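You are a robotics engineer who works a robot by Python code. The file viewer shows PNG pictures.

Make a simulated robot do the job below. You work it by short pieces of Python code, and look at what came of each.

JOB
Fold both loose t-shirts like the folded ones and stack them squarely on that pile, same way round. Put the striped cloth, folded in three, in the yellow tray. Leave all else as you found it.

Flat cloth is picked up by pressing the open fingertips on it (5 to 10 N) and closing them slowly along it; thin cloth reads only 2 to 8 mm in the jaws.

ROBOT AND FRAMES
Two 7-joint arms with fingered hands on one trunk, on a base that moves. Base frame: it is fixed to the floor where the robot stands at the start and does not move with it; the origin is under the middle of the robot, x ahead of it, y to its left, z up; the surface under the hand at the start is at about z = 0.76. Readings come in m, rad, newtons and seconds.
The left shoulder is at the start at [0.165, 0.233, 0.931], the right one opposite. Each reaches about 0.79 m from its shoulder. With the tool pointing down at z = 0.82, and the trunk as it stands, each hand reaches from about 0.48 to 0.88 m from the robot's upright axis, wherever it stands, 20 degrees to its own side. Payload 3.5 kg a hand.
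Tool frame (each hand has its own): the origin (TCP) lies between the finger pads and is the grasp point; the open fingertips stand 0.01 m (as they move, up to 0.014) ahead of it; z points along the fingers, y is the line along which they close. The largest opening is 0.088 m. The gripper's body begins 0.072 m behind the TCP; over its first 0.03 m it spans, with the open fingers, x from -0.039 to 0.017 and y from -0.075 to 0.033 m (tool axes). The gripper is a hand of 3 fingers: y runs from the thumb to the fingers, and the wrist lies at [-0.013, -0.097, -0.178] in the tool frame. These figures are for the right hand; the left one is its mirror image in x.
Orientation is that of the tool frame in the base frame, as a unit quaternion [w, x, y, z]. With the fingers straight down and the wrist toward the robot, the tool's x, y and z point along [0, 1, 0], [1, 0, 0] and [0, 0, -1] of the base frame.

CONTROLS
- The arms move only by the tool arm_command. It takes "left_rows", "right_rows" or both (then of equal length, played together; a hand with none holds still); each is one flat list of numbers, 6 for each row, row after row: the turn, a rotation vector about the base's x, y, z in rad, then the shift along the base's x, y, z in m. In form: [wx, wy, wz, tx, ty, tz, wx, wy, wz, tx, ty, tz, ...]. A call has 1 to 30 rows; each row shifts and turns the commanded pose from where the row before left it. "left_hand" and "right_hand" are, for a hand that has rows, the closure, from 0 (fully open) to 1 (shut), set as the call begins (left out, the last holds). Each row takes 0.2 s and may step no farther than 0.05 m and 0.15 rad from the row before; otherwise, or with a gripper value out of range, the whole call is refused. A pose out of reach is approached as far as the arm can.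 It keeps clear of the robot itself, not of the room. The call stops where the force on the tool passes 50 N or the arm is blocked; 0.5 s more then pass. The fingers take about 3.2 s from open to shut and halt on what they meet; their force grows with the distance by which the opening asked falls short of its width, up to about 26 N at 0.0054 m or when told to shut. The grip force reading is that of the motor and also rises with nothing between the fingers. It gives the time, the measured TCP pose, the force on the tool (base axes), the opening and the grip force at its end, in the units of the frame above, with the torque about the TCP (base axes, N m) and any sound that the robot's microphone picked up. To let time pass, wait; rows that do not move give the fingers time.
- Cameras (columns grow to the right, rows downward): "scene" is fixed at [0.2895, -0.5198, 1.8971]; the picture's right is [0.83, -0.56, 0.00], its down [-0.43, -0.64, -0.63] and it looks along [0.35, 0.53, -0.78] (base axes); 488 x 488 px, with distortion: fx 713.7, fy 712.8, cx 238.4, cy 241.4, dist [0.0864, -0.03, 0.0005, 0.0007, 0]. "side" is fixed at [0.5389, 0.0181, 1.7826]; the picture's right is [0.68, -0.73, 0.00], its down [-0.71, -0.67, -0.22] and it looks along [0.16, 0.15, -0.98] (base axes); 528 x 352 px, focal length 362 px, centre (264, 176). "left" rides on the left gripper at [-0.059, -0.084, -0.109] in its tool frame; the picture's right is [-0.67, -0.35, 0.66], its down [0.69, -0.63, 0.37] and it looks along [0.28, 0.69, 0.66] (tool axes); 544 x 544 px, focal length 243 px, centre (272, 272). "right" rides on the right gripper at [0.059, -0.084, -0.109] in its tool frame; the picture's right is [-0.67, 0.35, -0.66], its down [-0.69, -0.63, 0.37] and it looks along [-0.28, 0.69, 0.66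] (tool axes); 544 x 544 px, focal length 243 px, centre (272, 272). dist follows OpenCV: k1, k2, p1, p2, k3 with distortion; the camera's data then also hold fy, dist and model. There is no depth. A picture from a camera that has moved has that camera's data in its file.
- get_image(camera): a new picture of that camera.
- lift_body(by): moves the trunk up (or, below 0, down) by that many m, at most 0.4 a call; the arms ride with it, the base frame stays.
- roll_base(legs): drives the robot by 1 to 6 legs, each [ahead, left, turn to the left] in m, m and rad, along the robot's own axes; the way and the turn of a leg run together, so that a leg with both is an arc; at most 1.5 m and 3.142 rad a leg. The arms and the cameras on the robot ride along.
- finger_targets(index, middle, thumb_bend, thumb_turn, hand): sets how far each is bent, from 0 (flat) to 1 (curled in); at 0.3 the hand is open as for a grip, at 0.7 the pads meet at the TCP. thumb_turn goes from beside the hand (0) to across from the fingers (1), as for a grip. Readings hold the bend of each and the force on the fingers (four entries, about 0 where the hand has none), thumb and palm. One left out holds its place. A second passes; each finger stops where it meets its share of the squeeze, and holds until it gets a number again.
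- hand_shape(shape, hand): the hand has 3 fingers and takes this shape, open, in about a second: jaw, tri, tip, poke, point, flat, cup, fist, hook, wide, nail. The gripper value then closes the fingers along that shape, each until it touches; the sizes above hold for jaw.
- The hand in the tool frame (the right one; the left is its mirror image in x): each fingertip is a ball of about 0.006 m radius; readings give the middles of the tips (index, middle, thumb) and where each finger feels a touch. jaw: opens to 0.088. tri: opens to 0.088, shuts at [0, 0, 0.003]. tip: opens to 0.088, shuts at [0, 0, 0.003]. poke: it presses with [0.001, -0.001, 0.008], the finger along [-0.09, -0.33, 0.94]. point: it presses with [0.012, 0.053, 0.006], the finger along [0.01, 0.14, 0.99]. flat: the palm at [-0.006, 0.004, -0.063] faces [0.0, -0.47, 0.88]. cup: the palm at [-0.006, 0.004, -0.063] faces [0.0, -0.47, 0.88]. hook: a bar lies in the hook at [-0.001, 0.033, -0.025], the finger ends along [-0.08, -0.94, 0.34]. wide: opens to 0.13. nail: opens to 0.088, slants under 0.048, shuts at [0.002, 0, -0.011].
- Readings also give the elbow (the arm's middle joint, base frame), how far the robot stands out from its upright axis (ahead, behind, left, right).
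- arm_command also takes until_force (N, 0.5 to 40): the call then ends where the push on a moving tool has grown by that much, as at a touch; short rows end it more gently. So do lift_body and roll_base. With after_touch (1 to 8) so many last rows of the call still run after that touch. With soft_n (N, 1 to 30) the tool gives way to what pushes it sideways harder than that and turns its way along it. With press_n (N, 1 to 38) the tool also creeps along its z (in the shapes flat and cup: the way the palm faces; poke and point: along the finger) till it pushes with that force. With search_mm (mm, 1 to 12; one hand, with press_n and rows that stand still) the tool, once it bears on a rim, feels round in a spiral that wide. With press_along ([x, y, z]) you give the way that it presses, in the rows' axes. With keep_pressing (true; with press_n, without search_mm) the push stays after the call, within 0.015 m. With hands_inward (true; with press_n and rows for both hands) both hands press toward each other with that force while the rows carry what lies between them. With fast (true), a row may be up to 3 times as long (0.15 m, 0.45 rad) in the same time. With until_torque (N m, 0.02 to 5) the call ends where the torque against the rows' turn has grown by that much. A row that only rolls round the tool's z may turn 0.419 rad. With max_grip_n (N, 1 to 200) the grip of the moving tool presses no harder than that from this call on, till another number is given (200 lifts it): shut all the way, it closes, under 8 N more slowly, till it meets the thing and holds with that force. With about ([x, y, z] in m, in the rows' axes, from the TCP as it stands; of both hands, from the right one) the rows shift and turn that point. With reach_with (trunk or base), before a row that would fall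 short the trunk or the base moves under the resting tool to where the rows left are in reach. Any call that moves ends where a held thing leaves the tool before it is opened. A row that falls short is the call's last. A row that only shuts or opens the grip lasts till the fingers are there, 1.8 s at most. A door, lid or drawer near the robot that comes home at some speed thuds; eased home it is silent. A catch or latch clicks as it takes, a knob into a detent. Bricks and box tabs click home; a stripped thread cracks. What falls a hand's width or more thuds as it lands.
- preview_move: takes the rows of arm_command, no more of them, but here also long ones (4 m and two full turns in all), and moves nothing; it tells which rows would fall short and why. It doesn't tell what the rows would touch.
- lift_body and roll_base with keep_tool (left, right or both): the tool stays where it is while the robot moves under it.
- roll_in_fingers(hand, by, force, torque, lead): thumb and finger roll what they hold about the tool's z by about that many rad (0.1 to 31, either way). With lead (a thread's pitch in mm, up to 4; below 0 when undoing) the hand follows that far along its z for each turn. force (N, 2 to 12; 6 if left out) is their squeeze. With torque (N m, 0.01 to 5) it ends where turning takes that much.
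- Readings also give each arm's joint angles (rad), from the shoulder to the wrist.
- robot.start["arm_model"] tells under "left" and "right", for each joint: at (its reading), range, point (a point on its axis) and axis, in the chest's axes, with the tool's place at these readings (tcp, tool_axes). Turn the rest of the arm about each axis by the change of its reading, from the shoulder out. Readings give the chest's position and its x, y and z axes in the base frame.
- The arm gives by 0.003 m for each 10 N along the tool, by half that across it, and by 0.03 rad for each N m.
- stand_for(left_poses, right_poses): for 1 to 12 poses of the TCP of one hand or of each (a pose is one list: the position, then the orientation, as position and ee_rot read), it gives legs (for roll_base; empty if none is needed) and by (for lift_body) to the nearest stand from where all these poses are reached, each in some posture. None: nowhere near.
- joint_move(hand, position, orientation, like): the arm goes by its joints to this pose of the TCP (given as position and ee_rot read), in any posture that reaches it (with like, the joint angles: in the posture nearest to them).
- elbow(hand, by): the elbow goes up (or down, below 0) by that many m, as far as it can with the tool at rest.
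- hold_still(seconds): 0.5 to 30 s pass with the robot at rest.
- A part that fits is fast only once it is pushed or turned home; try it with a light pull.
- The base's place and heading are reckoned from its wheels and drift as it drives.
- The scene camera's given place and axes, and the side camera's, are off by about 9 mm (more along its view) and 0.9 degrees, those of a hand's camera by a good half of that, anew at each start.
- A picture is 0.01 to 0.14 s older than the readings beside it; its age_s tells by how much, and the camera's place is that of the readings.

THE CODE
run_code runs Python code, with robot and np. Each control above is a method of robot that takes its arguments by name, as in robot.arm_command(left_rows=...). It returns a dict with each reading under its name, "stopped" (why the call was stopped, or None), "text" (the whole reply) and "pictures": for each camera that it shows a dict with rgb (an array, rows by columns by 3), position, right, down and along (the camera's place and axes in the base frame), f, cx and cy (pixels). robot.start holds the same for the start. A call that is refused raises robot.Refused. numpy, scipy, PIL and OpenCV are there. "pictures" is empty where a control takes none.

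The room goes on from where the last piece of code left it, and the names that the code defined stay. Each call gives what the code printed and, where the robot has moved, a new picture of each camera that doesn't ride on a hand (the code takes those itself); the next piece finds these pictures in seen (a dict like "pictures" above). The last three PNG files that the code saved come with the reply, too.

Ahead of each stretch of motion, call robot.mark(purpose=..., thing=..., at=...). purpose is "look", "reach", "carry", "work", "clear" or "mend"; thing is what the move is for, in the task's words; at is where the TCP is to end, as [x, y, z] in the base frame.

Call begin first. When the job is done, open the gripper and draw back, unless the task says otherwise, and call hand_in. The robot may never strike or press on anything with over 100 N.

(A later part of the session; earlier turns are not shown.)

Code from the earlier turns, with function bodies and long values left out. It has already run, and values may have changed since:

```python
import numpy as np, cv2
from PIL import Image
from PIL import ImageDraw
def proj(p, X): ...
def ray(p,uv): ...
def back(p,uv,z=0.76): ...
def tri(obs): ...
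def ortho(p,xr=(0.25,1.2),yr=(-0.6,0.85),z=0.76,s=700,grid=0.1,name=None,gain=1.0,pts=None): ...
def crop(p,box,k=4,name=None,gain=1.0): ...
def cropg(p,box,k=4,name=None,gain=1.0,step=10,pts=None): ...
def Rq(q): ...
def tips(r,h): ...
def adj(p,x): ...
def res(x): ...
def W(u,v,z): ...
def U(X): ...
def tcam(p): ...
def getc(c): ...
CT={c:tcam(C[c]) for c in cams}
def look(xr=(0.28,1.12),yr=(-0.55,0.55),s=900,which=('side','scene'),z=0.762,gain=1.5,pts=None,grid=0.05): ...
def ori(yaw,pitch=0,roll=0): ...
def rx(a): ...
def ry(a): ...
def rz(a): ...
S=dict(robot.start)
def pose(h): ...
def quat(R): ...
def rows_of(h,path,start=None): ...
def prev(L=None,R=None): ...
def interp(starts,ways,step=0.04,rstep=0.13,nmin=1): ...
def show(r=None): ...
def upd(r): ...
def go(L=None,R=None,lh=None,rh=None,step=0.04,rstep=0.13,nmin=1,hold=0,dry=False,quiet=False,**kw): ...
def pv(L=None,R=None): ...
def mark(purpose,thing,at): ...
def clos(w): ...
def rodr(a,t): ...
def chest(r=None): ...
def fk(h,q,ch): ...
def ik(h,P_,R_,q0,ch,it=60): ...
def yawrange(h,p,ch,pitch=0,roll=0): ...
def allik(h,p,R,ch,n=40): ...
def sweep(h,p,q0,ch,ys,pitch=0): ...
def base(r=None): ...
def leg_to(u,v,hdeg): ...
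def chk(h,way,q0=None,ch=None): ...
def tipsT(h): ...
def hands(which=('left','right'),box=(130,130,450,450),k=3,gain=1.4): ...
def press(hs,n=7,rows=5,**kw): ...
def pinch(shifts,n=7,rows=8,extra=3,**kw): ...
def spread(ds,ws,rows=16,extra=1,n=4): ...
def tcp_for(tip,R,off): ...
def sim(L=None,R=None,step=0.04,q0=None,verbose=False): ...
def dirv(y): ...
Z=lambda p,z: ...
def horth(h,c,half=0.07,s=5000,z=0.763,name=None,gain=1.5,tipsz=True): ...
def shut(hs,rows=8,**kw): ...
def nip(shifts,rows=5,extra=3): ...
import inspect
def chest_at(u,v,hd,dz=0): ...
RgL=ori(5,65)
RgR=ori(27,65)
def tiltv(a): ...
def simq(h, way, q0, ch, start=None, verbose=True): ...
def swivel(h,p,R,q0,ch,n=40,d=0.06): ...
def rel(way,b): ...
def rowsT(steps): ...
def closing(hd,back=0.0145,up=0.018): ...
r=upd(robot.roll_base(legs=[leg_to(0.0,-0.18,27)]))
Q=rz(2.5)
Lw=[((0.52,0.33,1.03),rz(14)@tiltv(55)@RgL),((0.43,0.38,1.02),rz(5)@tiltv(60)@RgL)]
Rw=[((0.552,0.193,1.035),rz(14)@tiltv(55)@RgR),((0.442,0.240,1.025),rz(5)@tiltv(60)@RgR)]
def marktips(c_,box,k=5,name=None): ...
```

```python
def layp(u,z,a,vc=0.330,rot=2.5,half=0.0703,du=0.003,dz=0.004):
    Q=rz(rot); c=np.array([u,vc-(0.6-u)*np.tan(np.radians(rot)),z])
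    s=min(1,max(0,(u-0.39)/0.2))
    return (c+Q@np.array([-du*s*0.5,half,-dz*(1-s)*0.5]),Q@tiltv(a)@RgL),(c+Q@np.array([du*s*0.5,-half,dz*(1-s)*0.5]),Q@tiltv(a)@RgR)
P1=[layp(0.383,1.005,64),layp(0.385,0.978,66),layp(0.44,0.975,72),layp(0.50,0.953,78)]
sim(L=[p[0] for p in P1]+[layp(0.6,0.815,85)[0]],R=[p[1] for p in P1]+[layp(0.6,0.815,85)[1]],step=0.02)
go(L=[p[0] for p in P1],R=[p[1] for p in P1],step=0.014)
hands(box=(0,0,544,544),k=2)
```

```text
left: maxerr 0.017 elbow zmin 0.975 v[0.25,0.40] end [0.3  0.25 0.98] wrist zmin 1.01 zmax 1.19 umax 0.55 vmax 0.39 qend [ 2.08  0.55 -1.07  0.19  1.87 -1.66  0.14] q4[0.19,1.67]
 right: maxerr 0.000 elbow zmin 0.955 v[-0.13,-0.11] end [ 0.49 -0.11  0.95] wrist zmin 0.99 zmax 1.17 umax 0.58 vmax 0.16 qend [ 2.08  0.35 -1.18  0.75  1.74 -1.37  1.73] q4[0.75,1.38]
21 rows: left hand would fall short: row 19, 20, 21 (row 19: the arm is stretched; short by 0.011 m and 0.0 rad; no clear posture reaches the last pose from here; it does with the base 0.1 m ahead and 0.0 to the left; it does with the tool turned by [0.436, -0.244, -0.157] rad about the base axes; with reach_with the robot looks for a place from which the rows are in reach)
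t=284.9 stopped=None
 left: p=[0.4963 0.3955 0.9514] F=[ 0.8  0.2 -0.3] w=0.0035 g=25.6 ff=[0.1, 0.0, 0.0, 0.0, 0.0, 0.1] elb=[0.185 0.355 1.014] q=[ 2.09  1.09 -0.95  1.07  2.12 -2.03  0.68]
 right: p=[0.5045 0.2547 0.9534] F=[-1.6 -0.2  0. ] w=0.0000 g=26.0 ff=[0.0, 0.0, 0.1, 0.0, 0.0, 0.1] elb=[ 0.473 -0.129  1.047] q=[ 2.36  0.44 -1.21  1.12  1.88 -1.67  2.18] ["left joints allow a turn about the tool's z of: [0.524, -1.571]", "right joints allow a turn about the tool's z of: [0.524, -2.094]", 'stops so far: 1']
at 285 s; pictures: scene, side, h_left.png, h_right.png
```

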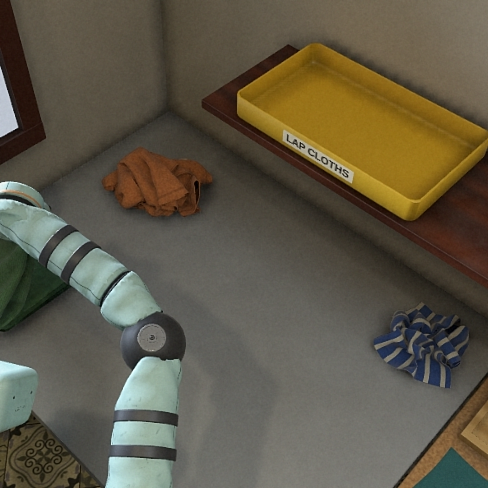

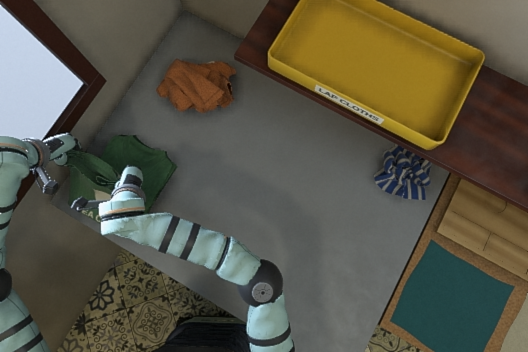

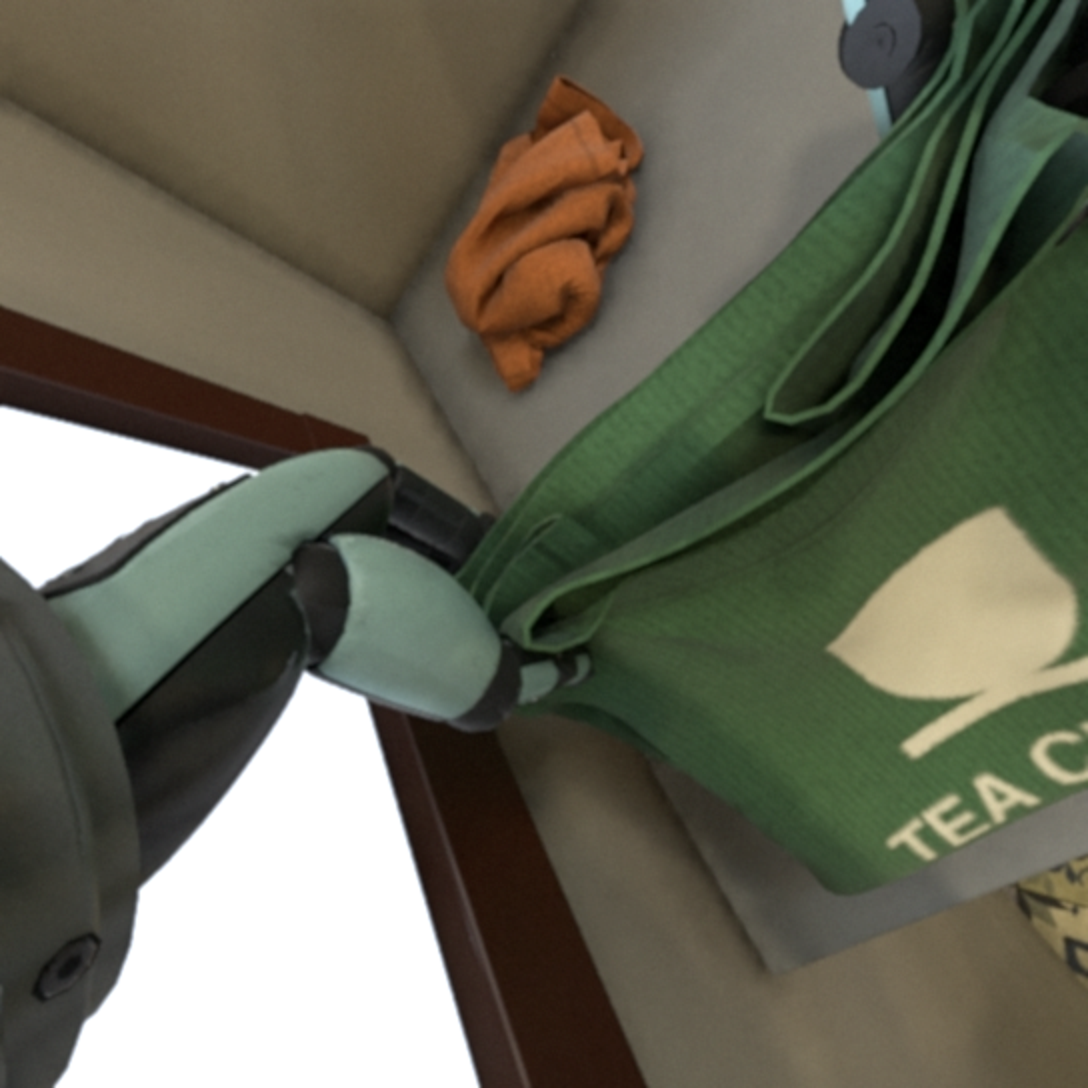

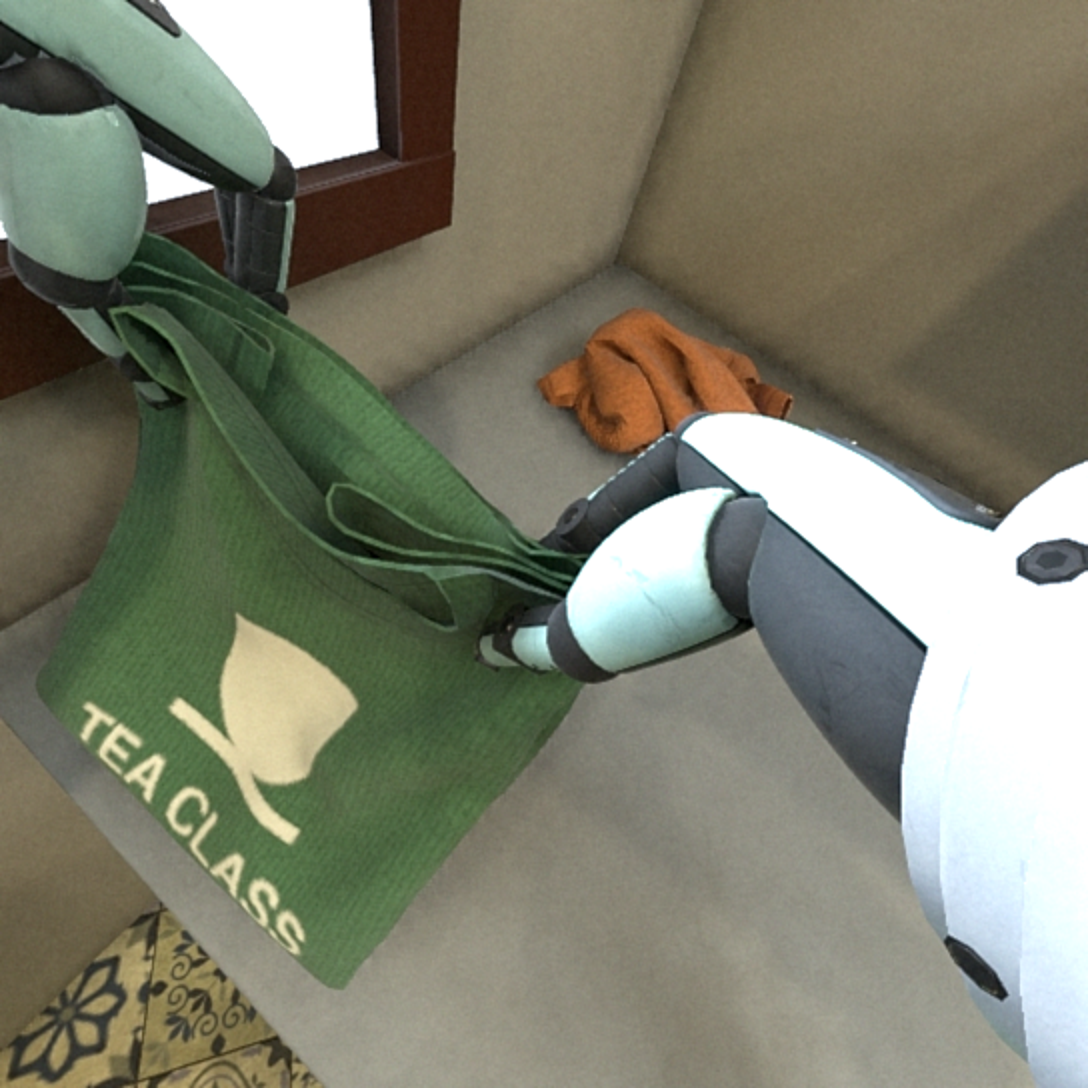

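```python
for c_,pts in (('right',[(38,690),(200,865),(340,990)]),('left',[(845,893),(1080,795)])):
    print([np.round(back(CT[c_],np.array(a)/2,0.80),3) for a in pts])
print(tri([(CT['right'],np.array((170,708))/2),(CT['left'],np.array((902,745))/2)]))
print(tri([(CT['right'],np.array((84,703))/2),(CT['left'],np.array((888,842))/2)]))
for aL in (65,70,75):
    P2=[(layp(0.55,0.908,(78+aL)/2)[0],layp(0.55,0.908,82)[1]),(layp(0.585,0.858,aL)[0],layp(0.585,0.858,85)[1]),(layp(0.6,0.818,aL)[0],layp(0.6,0.818,85)[1])]
    sim(L=[p[0] for p in P2],R=[p[1] for p in P2],step=0.02)
```

```text
[array([0.384, 0.42 , 0.8  ]), array([0.386, 0.303, 0.8  ]), array([0.392, 0.223, 0.8  ])]
[array([0.386, 0.422, 0.8  ]), array([0.384, 0.327, 0.8  ])]
(array([0.4215, 0.3587, 0.8259]), [np.float64(0.002610132832096696), np.float64(0.002610132832096664)])
(array([0.3986, 0.3871, 0.823 ]), [np.float64(0.0006579620213449627), np.float64(0.0006579620213449164)])
 left: maxerr 0.000 elbow zmin 0.931 v[0.34,0.35] end [0.22 0.34 0.93] wrist zmin 1.00 zmax 1.13 umax 0.50 vmax 0.39 qend [ 1.82  0.9  -0.89  0.95  1.67 -1.39  0.39] q4[0.95,1.02]
 right: maxerr 0.000 elbow zmin 0.957 v[-0.13,-0.11] end [ 0.49 -0.11  0.96] wrist zmin 0.99 zmax 1.11 umax 0.58 vmax 0.16 qend [ 2.09  0.36 -1.18  0.76  1.75 -1.38  1.74] q4[0.76,1.06]
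11 rows: every row is in reach
 left: maxerr 0.000 elbow zmin 0.942 v[0.33,0.35] end [0.24 0.33 0.94] wrist zmin 1.00 zmax 1.14 umax 0.51 vmax 0.39 qend [ 1.88  0.83 -0.93  0.8   1.72 -1.48  0.35] q4[0.80,1.01]
 right: maxerr 0.000 elbow zmin 0.957 v[-0.13,-0.11] end [ 0.49 -0.11  0.96] wrist zmin 0.99 zmax 1.11 umax 0.58 vmax 0.16 qend [ 2.09  0.36 -1.18  0.76  1.75 -1.38  1.74] q4[0.76,1.06]
11 rows: every row is in reach
 left: maxerr 0.000 elbow zmin 0.955 v[0.30,0.35] end [0.26 0.3  0.95] wrist zmin 1.01 zmax 1.14 umax 0.53 vmax 0.39 qend [ 1.96  0.74 -0.96  0.6   1.77 -1.56  0.28] q4[0.60,0.99]
 right: maxerr 0.000 elbow zmin 0.957 v[-0.13,-0.11] end [ 0.49 -0.11  0.96] wrist zmin 0.99 zmax 1.11 umax 0.58 vmax 0.16 qend [ 2.09  0.36 -1.18  0.76  1.75 -1.38  1.74] q4[0.76,1.06]
11 rows: every row is in reach
at 285 s; pictures: scene, side
```

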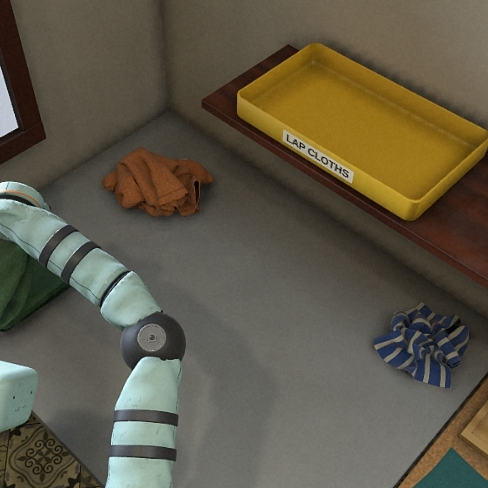

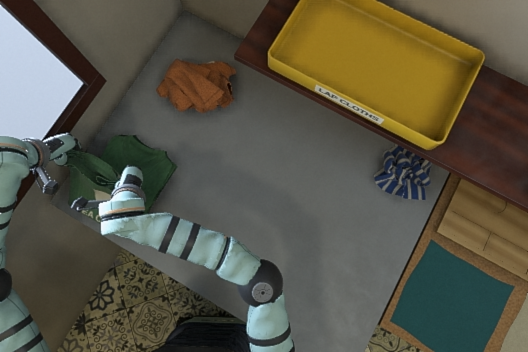

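```python
aL=73
P2=[(layp(0.55,0.915,76)[0],layp(0.55,0.915,82)[1]),(layp(0.584,0.86,aL)[0],layp(0.584,0.86,85)[1]),(layp(0.594,0.826,aL)[0],layp(0.594,0.826,85)[1])]
go(L=[p[0] for p in P2],R=[p[1] for p in P2],step=0.014)
look((0.33,0.7),(0.17,0.5),s=2600,z=0.80,grid=0.02,which=('side',))
hands(box=(0,0,544,544),k=2)
```

```text
t=288.1 stopped=None
 left: p=[0.5905 0.3993 0.8277] F=[ 1.5 -0.3  3.6] w=0.0035 g=25.9 ff=[0.1, 0.0, 0.0, 0.0, 0.1, 0.0] elb=[0.245 0.32  0.954] q=[ 1.92  0.82 -0.93  0.77  1.77 -1.58  0.38]
 right: p=[0.5993 0.2591 0.8271] F=[-1.6 -1.   1.7] w=0.0000 g=25.9 ff=[0.0, 0.0, 0.1, 0.0, 0.0, 0.1] elb=[ 0.49  -0.121  0.962] q=[ 2.09  0.38 -1.17  0.82  1.74 -1.41  1.79] ["left joints allow a turn about the tool's z of: [0.175, -1.222]", "right joints allow a turn about the tool's z of: [0.175, -1.396]", 'stops so far: 1']
at 289 s; pictures: scene, side, o_side.png, h_left.png, h_right.png
```

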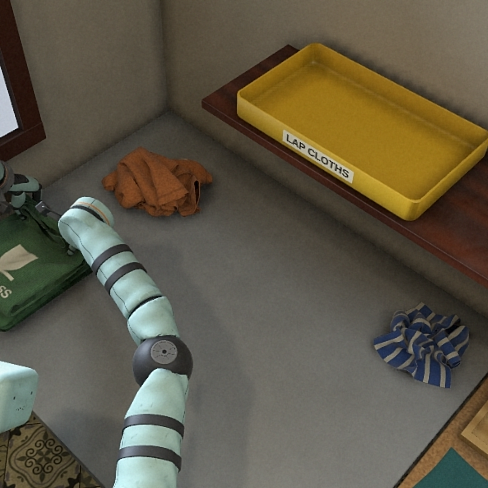

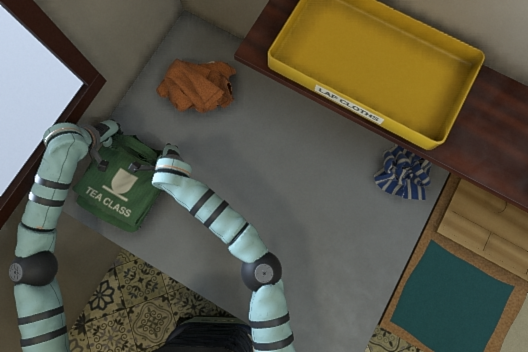

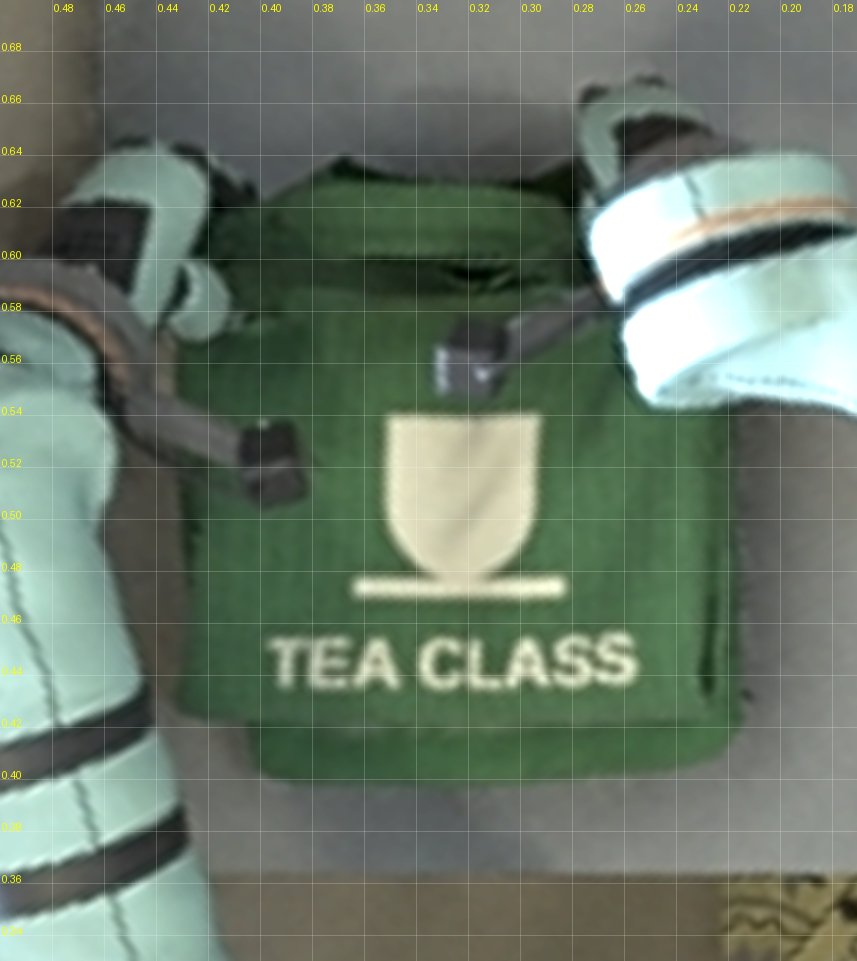

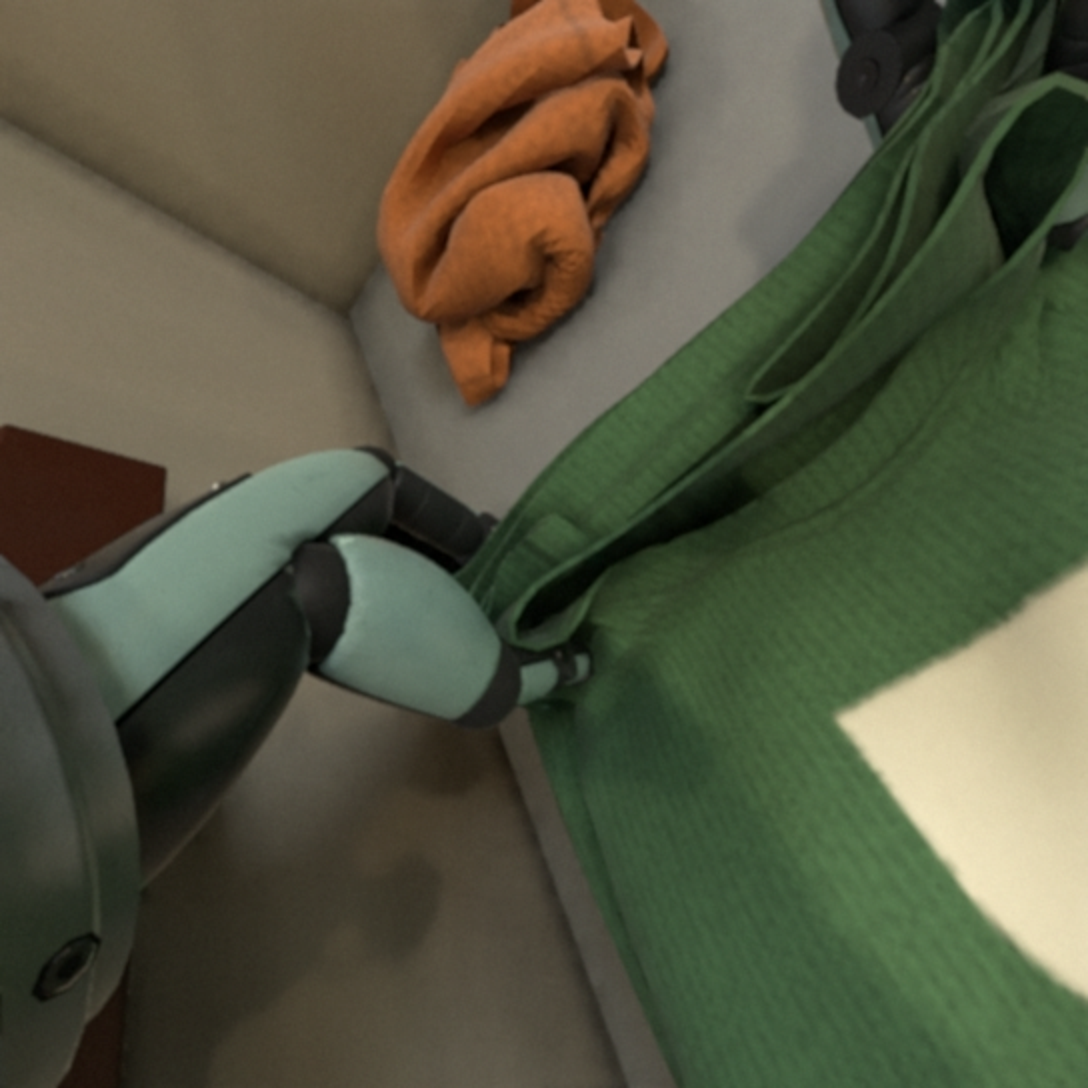

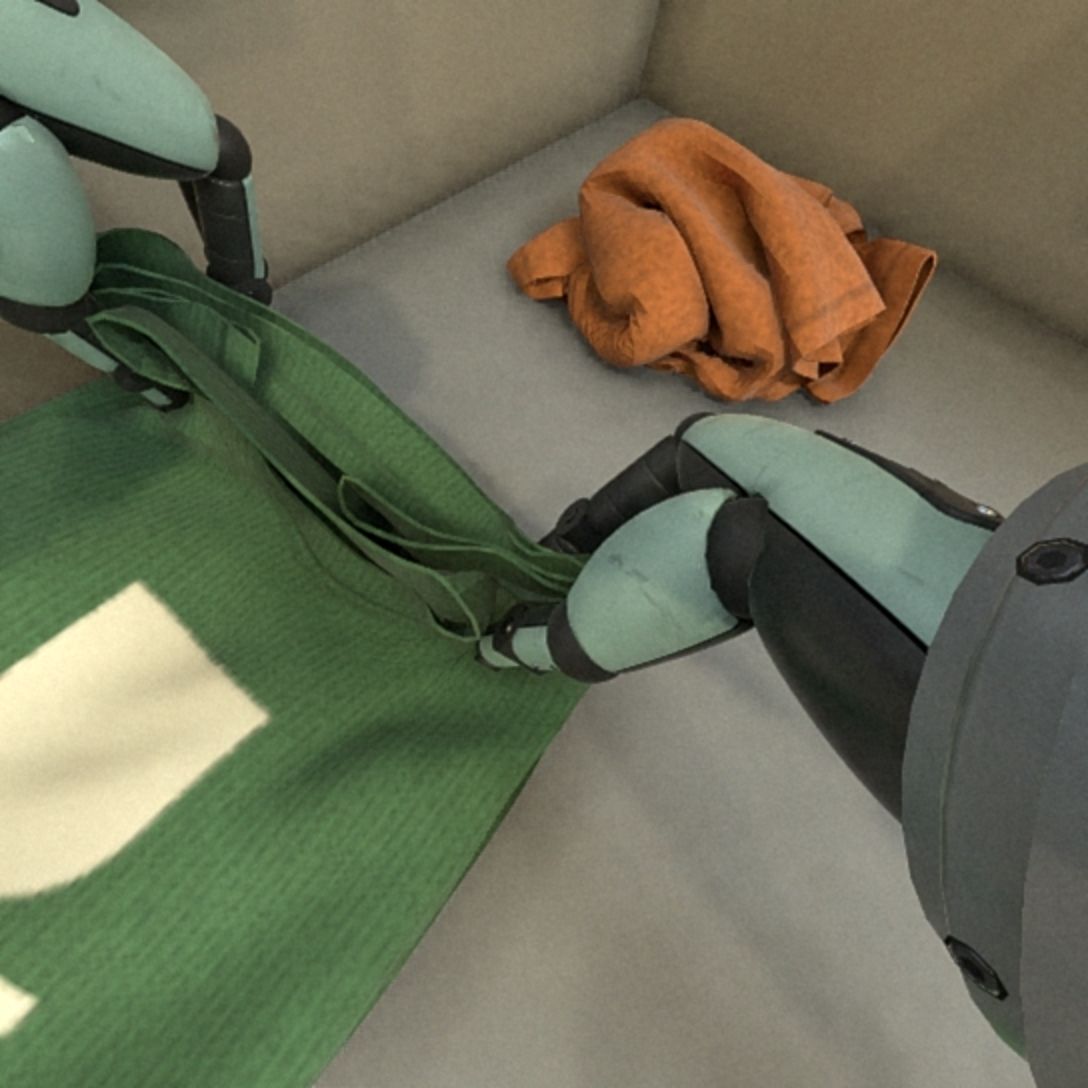

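```python
mark('mend','green t-shirt',(0.574,0.396,0.826))
def lp2(u,z,aL,aR): return layp(u,z,aL,vc=0.327)[0],layp(u,z,aR,vc=0.327)[1]
P3=[lp2(0.565,0.89,74,80),lp2(0.49,0.972,72,74),lp2(0.40,1.0,66,66),lp2(0.388,0.98,67,67),lp2(0.44,0.972,72,72),lp2(0.495,0.945,77,78),lp2(0.54,0.902,77,82),lp2(0.568,0.855,76,85),lp2(0.577,0.826,76,85)]
sim(L=[p[0] for p in P3],R=[p[1] for p in P3],step=0.02)
go(L=[p[0] for p in P3],R=[p[1] for p in P3],step=0.018)
look((0.33,0.7),(0.17,0.5),s=2600,z=0.805,grid=0.02,which=('side',))
```

```text
left: maxerr 0.000 elbow zmin 0.950 v[0.32,0.40] end [0.24 0.33 0.95] wrist zmin 1.02 zmax 1.18 umax 0.51 vmax 0.39 qend [ 1.9   0.84 -0.93  0.82  1.79 -1.65  0.42] q4[0.75,1.65]
 right: maxerr 0.000 elbow zmin 0.959 v[-0.13,-0.12] end [ 0.5  -0.13  0.96] wrist zmin 1.00 zmax 1.16 umax 0.57 vmax 0.15 qend [ 2.08  0.4  -1.18  0.91  1.73 -1.43  1.87] q4[0.83,1.38]
33 rows: every row is in reach
t=297.0 stopped=None
 left: p=[0.5716 0.3958 0.8257] F=[0.8 0.6 4. ] w=0.0035 g=26.2 ff=[0.0, 0.0, 0.0, 0.1, 0.1, 0.0] elb=[0.232 0.333 0.952] q=[ 1.91  0.88 -0.94  0.87  1.81 -1.66  0.46]
 right: p=[0.5801 0.2561 0.8268] F=[-2.   0.4  3.3] w=0.0000 g=25.7 ff=[0.0, 0.0, 0.1, 0.1, 0.0, 0.0] elb=[ 0.498 -0.132  0.965] q=[ 2.1   0.43 -1.21  0.96  1.75 -1.42  1.91] ["left joints allow a turn about the tool's z of: [0.349, -1.396]", "right joints allow a turn about the tool's z of: [0.349, -1.571]", 'stops so far: 1']
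at 297 s; pictures: scene, side, o_side.png
```

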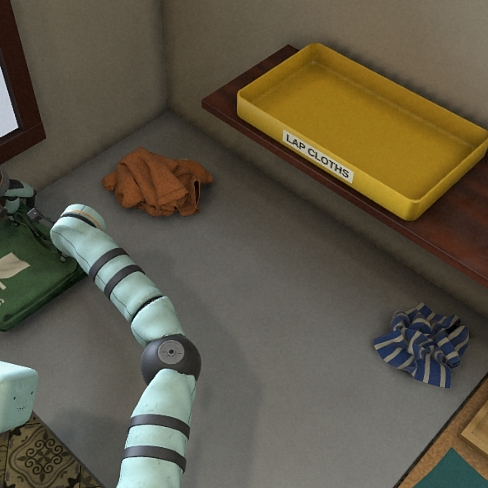

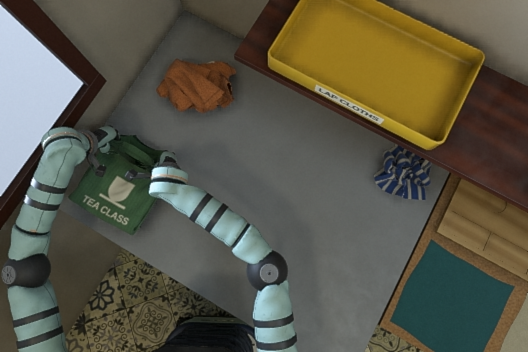

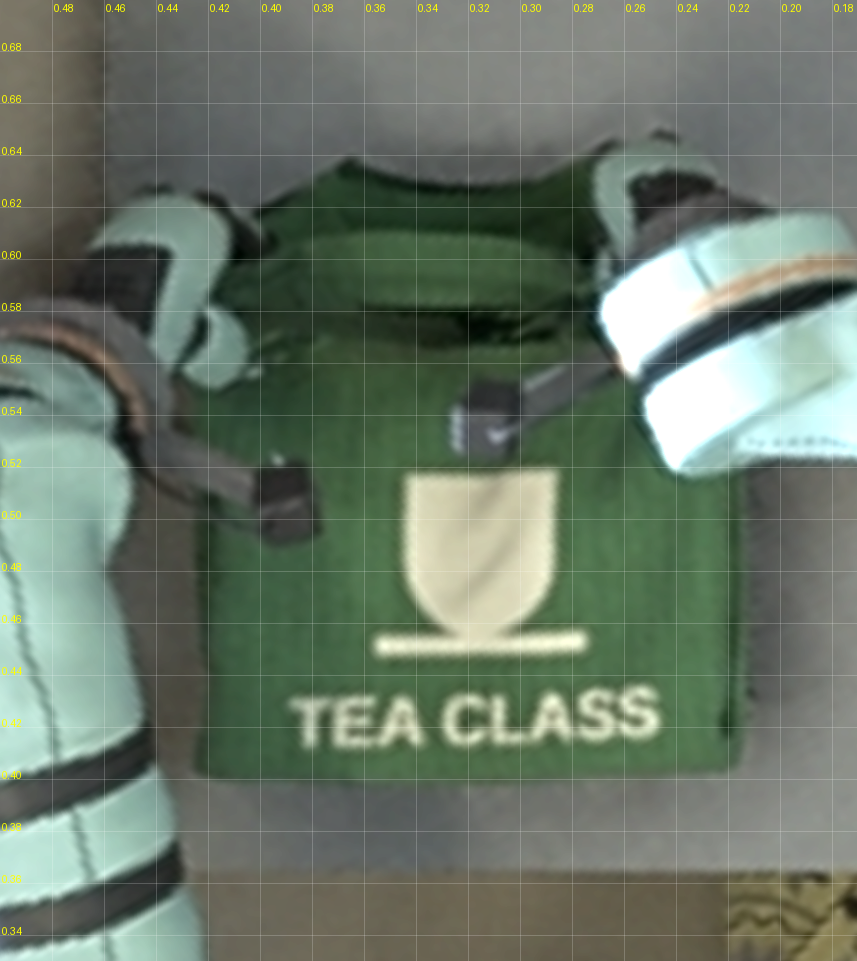

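```python
mark('clear','green t-shirt',(0.592,0.396,0.826))
P4=[lp2(0.594,0.825,72,78)]
go(L=[p[0] for p in P4],R=[p[1] for p in P4],lh=clos(0.035),rh=clos(0.035),nmin=6,hold=2)
print(tipsT('left'),tipsT('right'))
hands(box=(0,0,544,544),k=2)
```

```text
t=299.3 stopped=None
 left: p=[0.5888 0.3984 0.8243] F=[-0.1  0.5  0.6] w=0.0363 g=0.1 ff=[0.0, 0.0, 0.1, 0.1, 0.0, 0.0] elb=[0.237 0.329 0.949] q=[ 1.9   0.86 -0.92  0.84  1.76 -1.57  0.4 ]
 right: p=[0.599  0.2564 0.8238] F=[-1.7 -1.6  0.1] w=0.0361 g=0.0 ff=[0.0, 0.0, 0.0, 0.0, 0.0, 0.1] elb=[ 0.499 -0.133  0.966] q=[ 2.1   0.44 -1.25  0.98  1.64 -1.37  1.9 ] ["left joints allow a turn about the tool's z of: [0.349, -1.222]", "right joints allow a turn about the tool's z of: [0.349, -1.571]", 'stops so far: 1']
[[0.6108 0.3955 0.8187]
 [0.6118 0.4096 0.8183]
 [0.5652 0.3962 0.8258]] [[0.6199 0.2676 0.8183]
 [0.6216 0.2553 0.8125]
 [0.5753 0.2518 0.8258]]
at 299 s; pictures: scene, side, h_left.png, h_right.png
```

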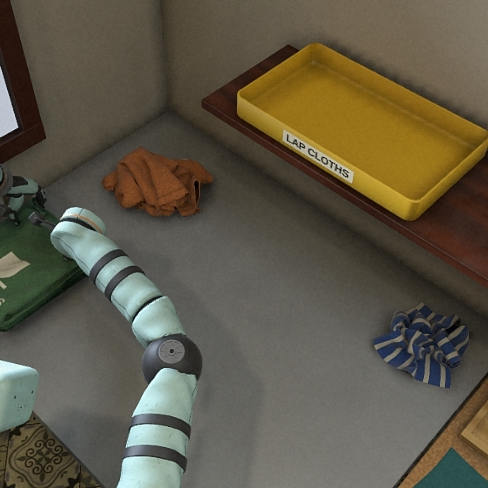

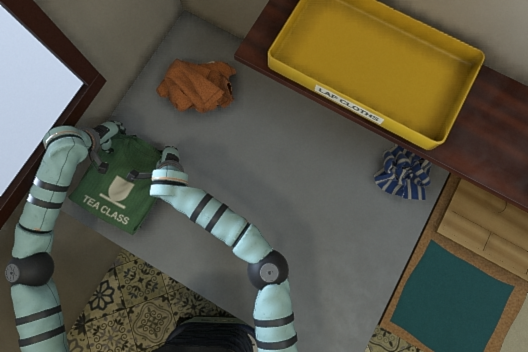

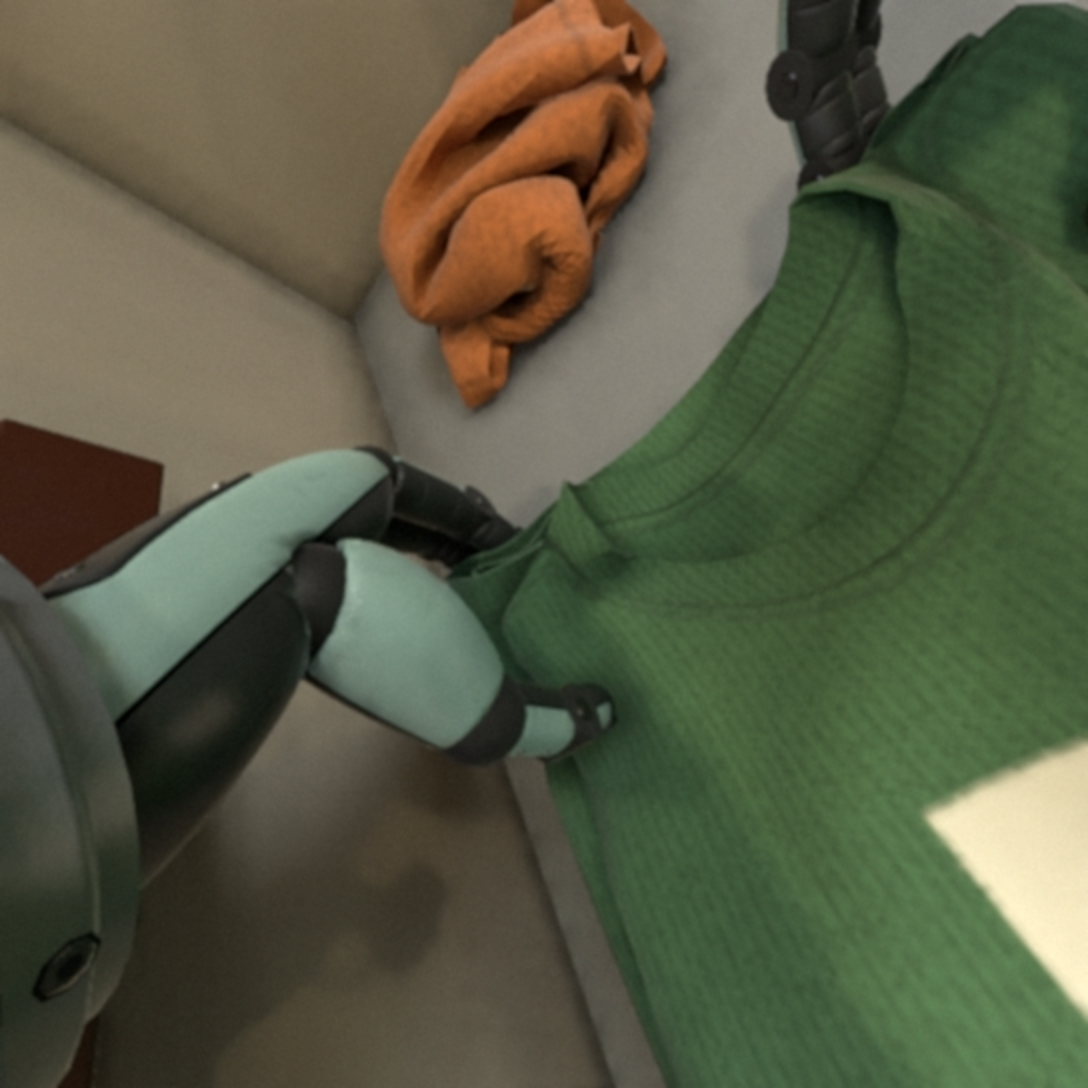

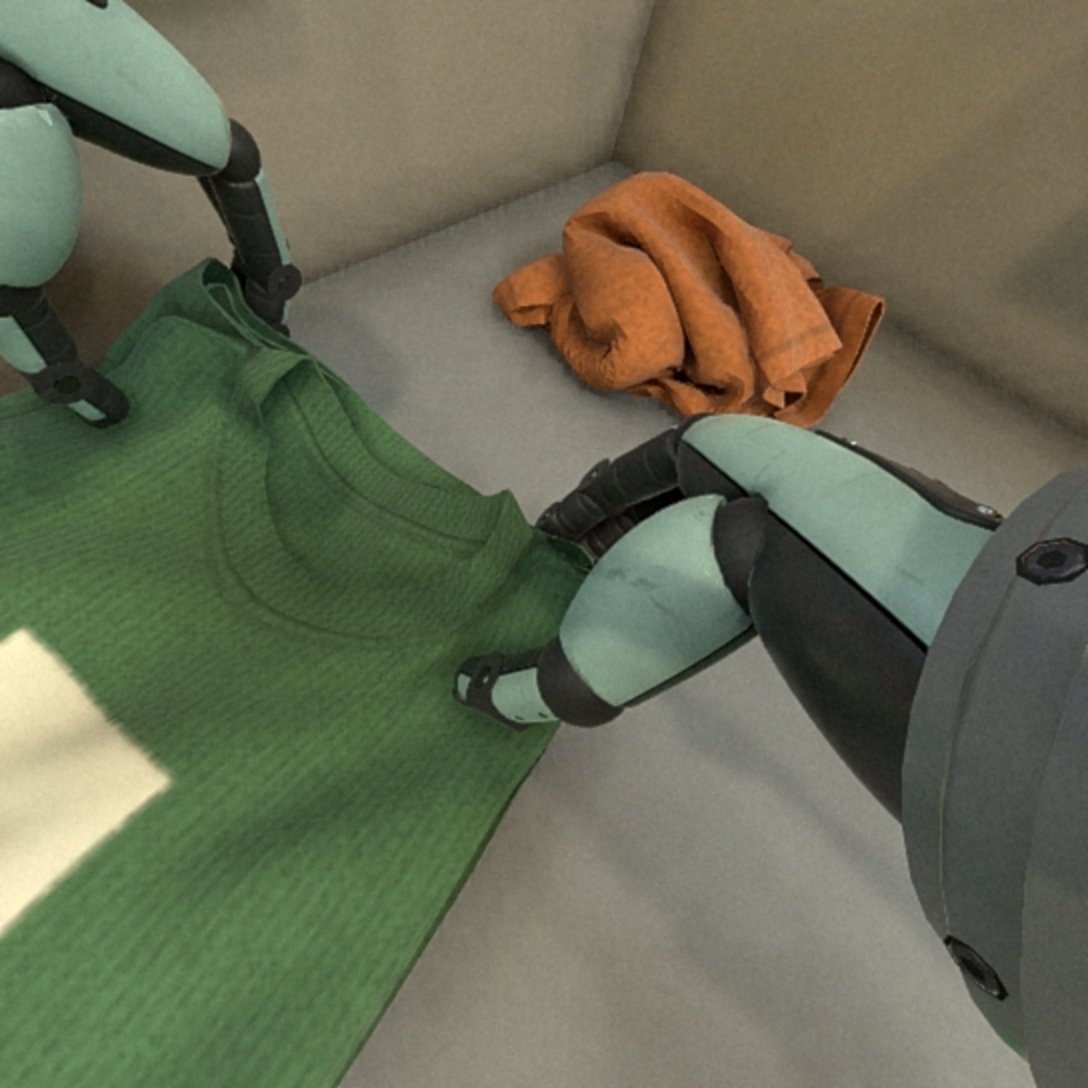

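```python
mark('clear','green t-shirt',(0.64,0.38,0.90))
P5=[lp2(0.628,0.826,60,68),lp2(0.645,0.84,50,60)]
Lw=[p[0] for p in P5]+[((0.65,0.37,0.90),ori(10,20))]
Rw=[p[1] for p in P5]+[((0.66,0.17,0.90),ori(35,10))]
sim(L=Lw,R=Rw,step=0.015)
go(L=Lw,R=Rw,step=0.015)
look((0.33,0.7),(0.17,0.5),s=2600,z=0.805,grid=0.02,which=('side',))
hands(box=(0,0,544,544),k=2)
```

```text
left: maxerr 0.000 elbow zmin 0.922 v[0.33,0.34] end [0.23 0.34 0.94] wrist zmin 0.99 zmax 1.03 umax 0.51 vmax 0.39 qend [ 1.87  0.9  -0.86  1.05  1.45 -1.1   0.56] q4[0.81,1.05]
 right: maxerr 0.000 elbow zmin 0.962 v[-0.19,-0.13] end [ 0.52 -0.19  1.01] wrist zmin 0.98 zmax 1.06 umax 0.56 vmax 0.15 qend [ 2.21  0.69 -1.32  1.23  1.53 -1.44  1.41] q4[0.91,1.23]
13 rows: every row is in reach
t=302.9 stopped=None
 left: p=[0.6498 0.3694 0.8992] F=[ 0.6  0.4 -0.5] w=0.0363 g=0.1 ff=[0.1, 0.0, 0.0, 0.0, 0.1, 0.0] elb=[0.22  0.344 0.947] q=[ 1.87  0.92 -0.88  1.1   1.45 -1.1   0.59]
 right: p=[0.6596 0.1698 0.9   ] F=[-0.5 -0.6  1.2] w=0.0361 g=0.1 ff=[0.1, 0.0, 0.0, 0.0, 0.0, 0.0] elb=[ 0.523 -0.199  1.018] q=[ 2.22  0.7  -1.33  1.26  1.54 -1.44  1.42] ["left joints allow a turn about the tool's z of: [0.698, -1.396]", "right joints allow a turn about the tool's z of: [1.047, -1.396]", 'stops so far: 1']
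at 303 s; pictures: scene, side, o_side.png, h_left.png, h_right.png
```

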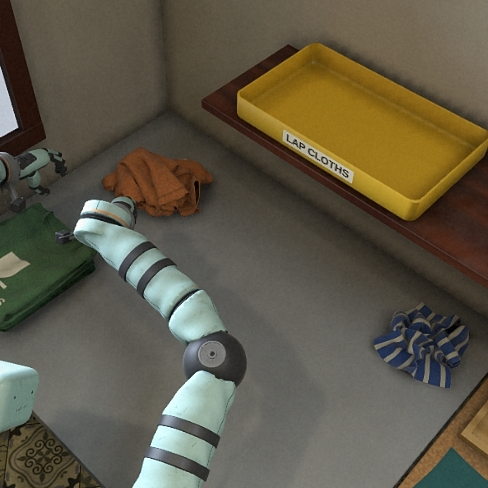

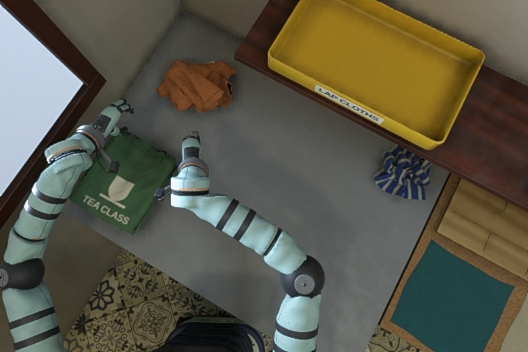

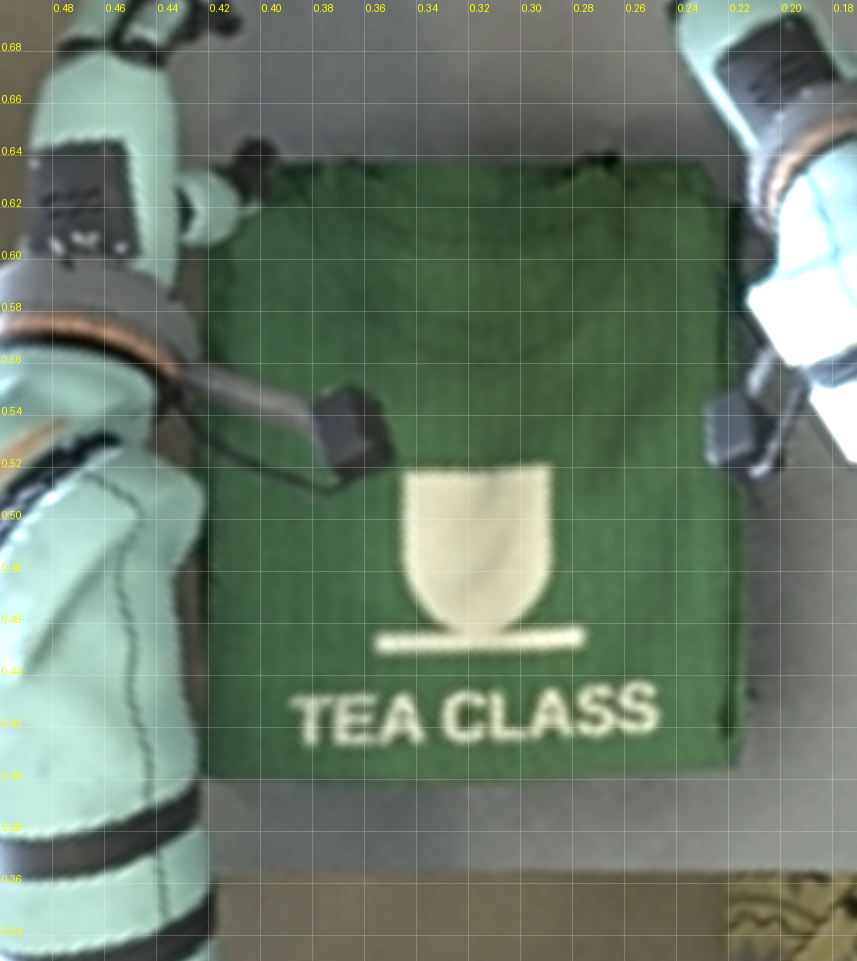

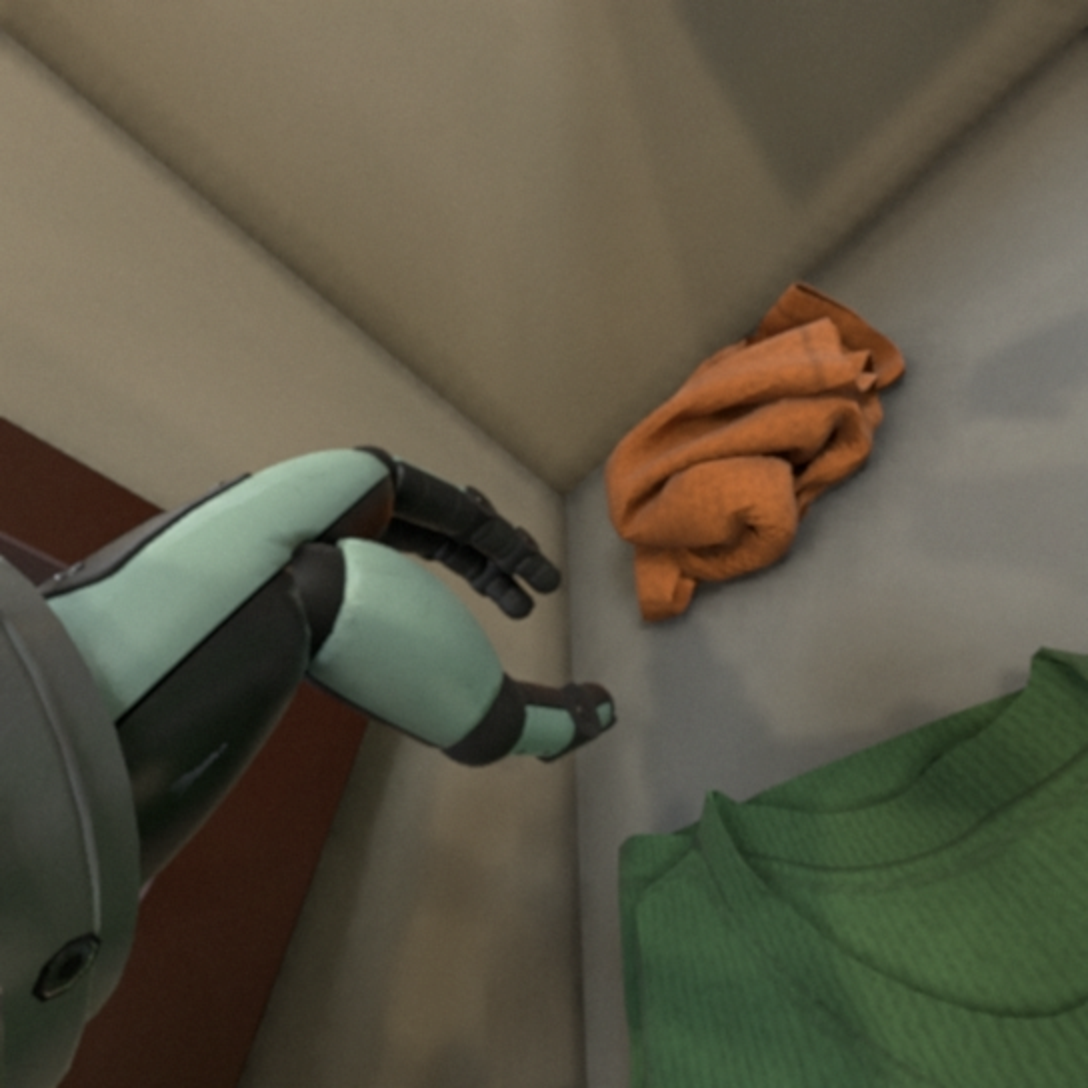

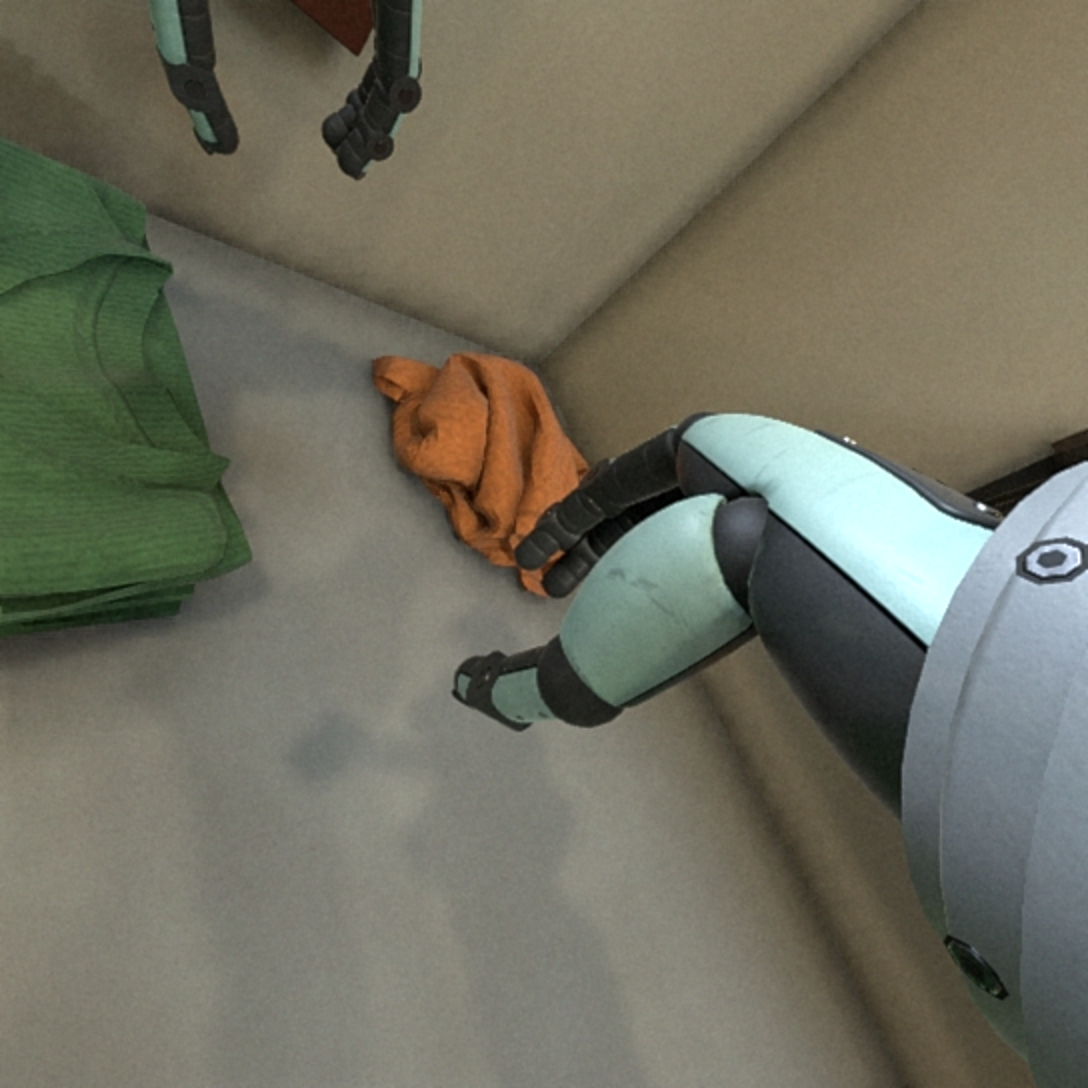

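```python
for c_ in ('side','scene','left','right'): CT[c_]=getc(c_)
def zoom(c_,box,k,name,gain=1.4,gamma=0.8):
    a=CT[c_]['rgb'].astype(float)/255; a=np.clip((a*gain),0,1)**gamma
    im=Image.fromarray((a*255).astype(np.uint8)).crop(box); im=im.resize((im.width*k,im.height*k),Image.LANCZOS); d=ImageDraw.Draw(im)
    for x in range((box[0]//10+1)*10,box[2],10): d.text(((x-box[0]+.5)*k-8,0),str(x),fill='yellow'); d.line([((x-box[0]+.5)*k,10),((x-box[0]+.5)*k,16)],fill='yellow')
    for y in range((box[1]//10+1)*10,box[3],10): d.text((0,(y-box[1]+.5)*k-5),str(y),fill='yellow'); d.line([(20,(y-box[1]+.5)*k),(26,(y-box[1]+.5)*k)],fill='yellow')
    im.save(name)
zoom('scene',(92,135,225,230),8,'a.png')
zoom('side',(148,48,246,122),11,'b.png')
zoom('left',(290,130,465,320),6,'c.png')
```

```text
at 303 s; pictures: a.png, b.png, c.png
```

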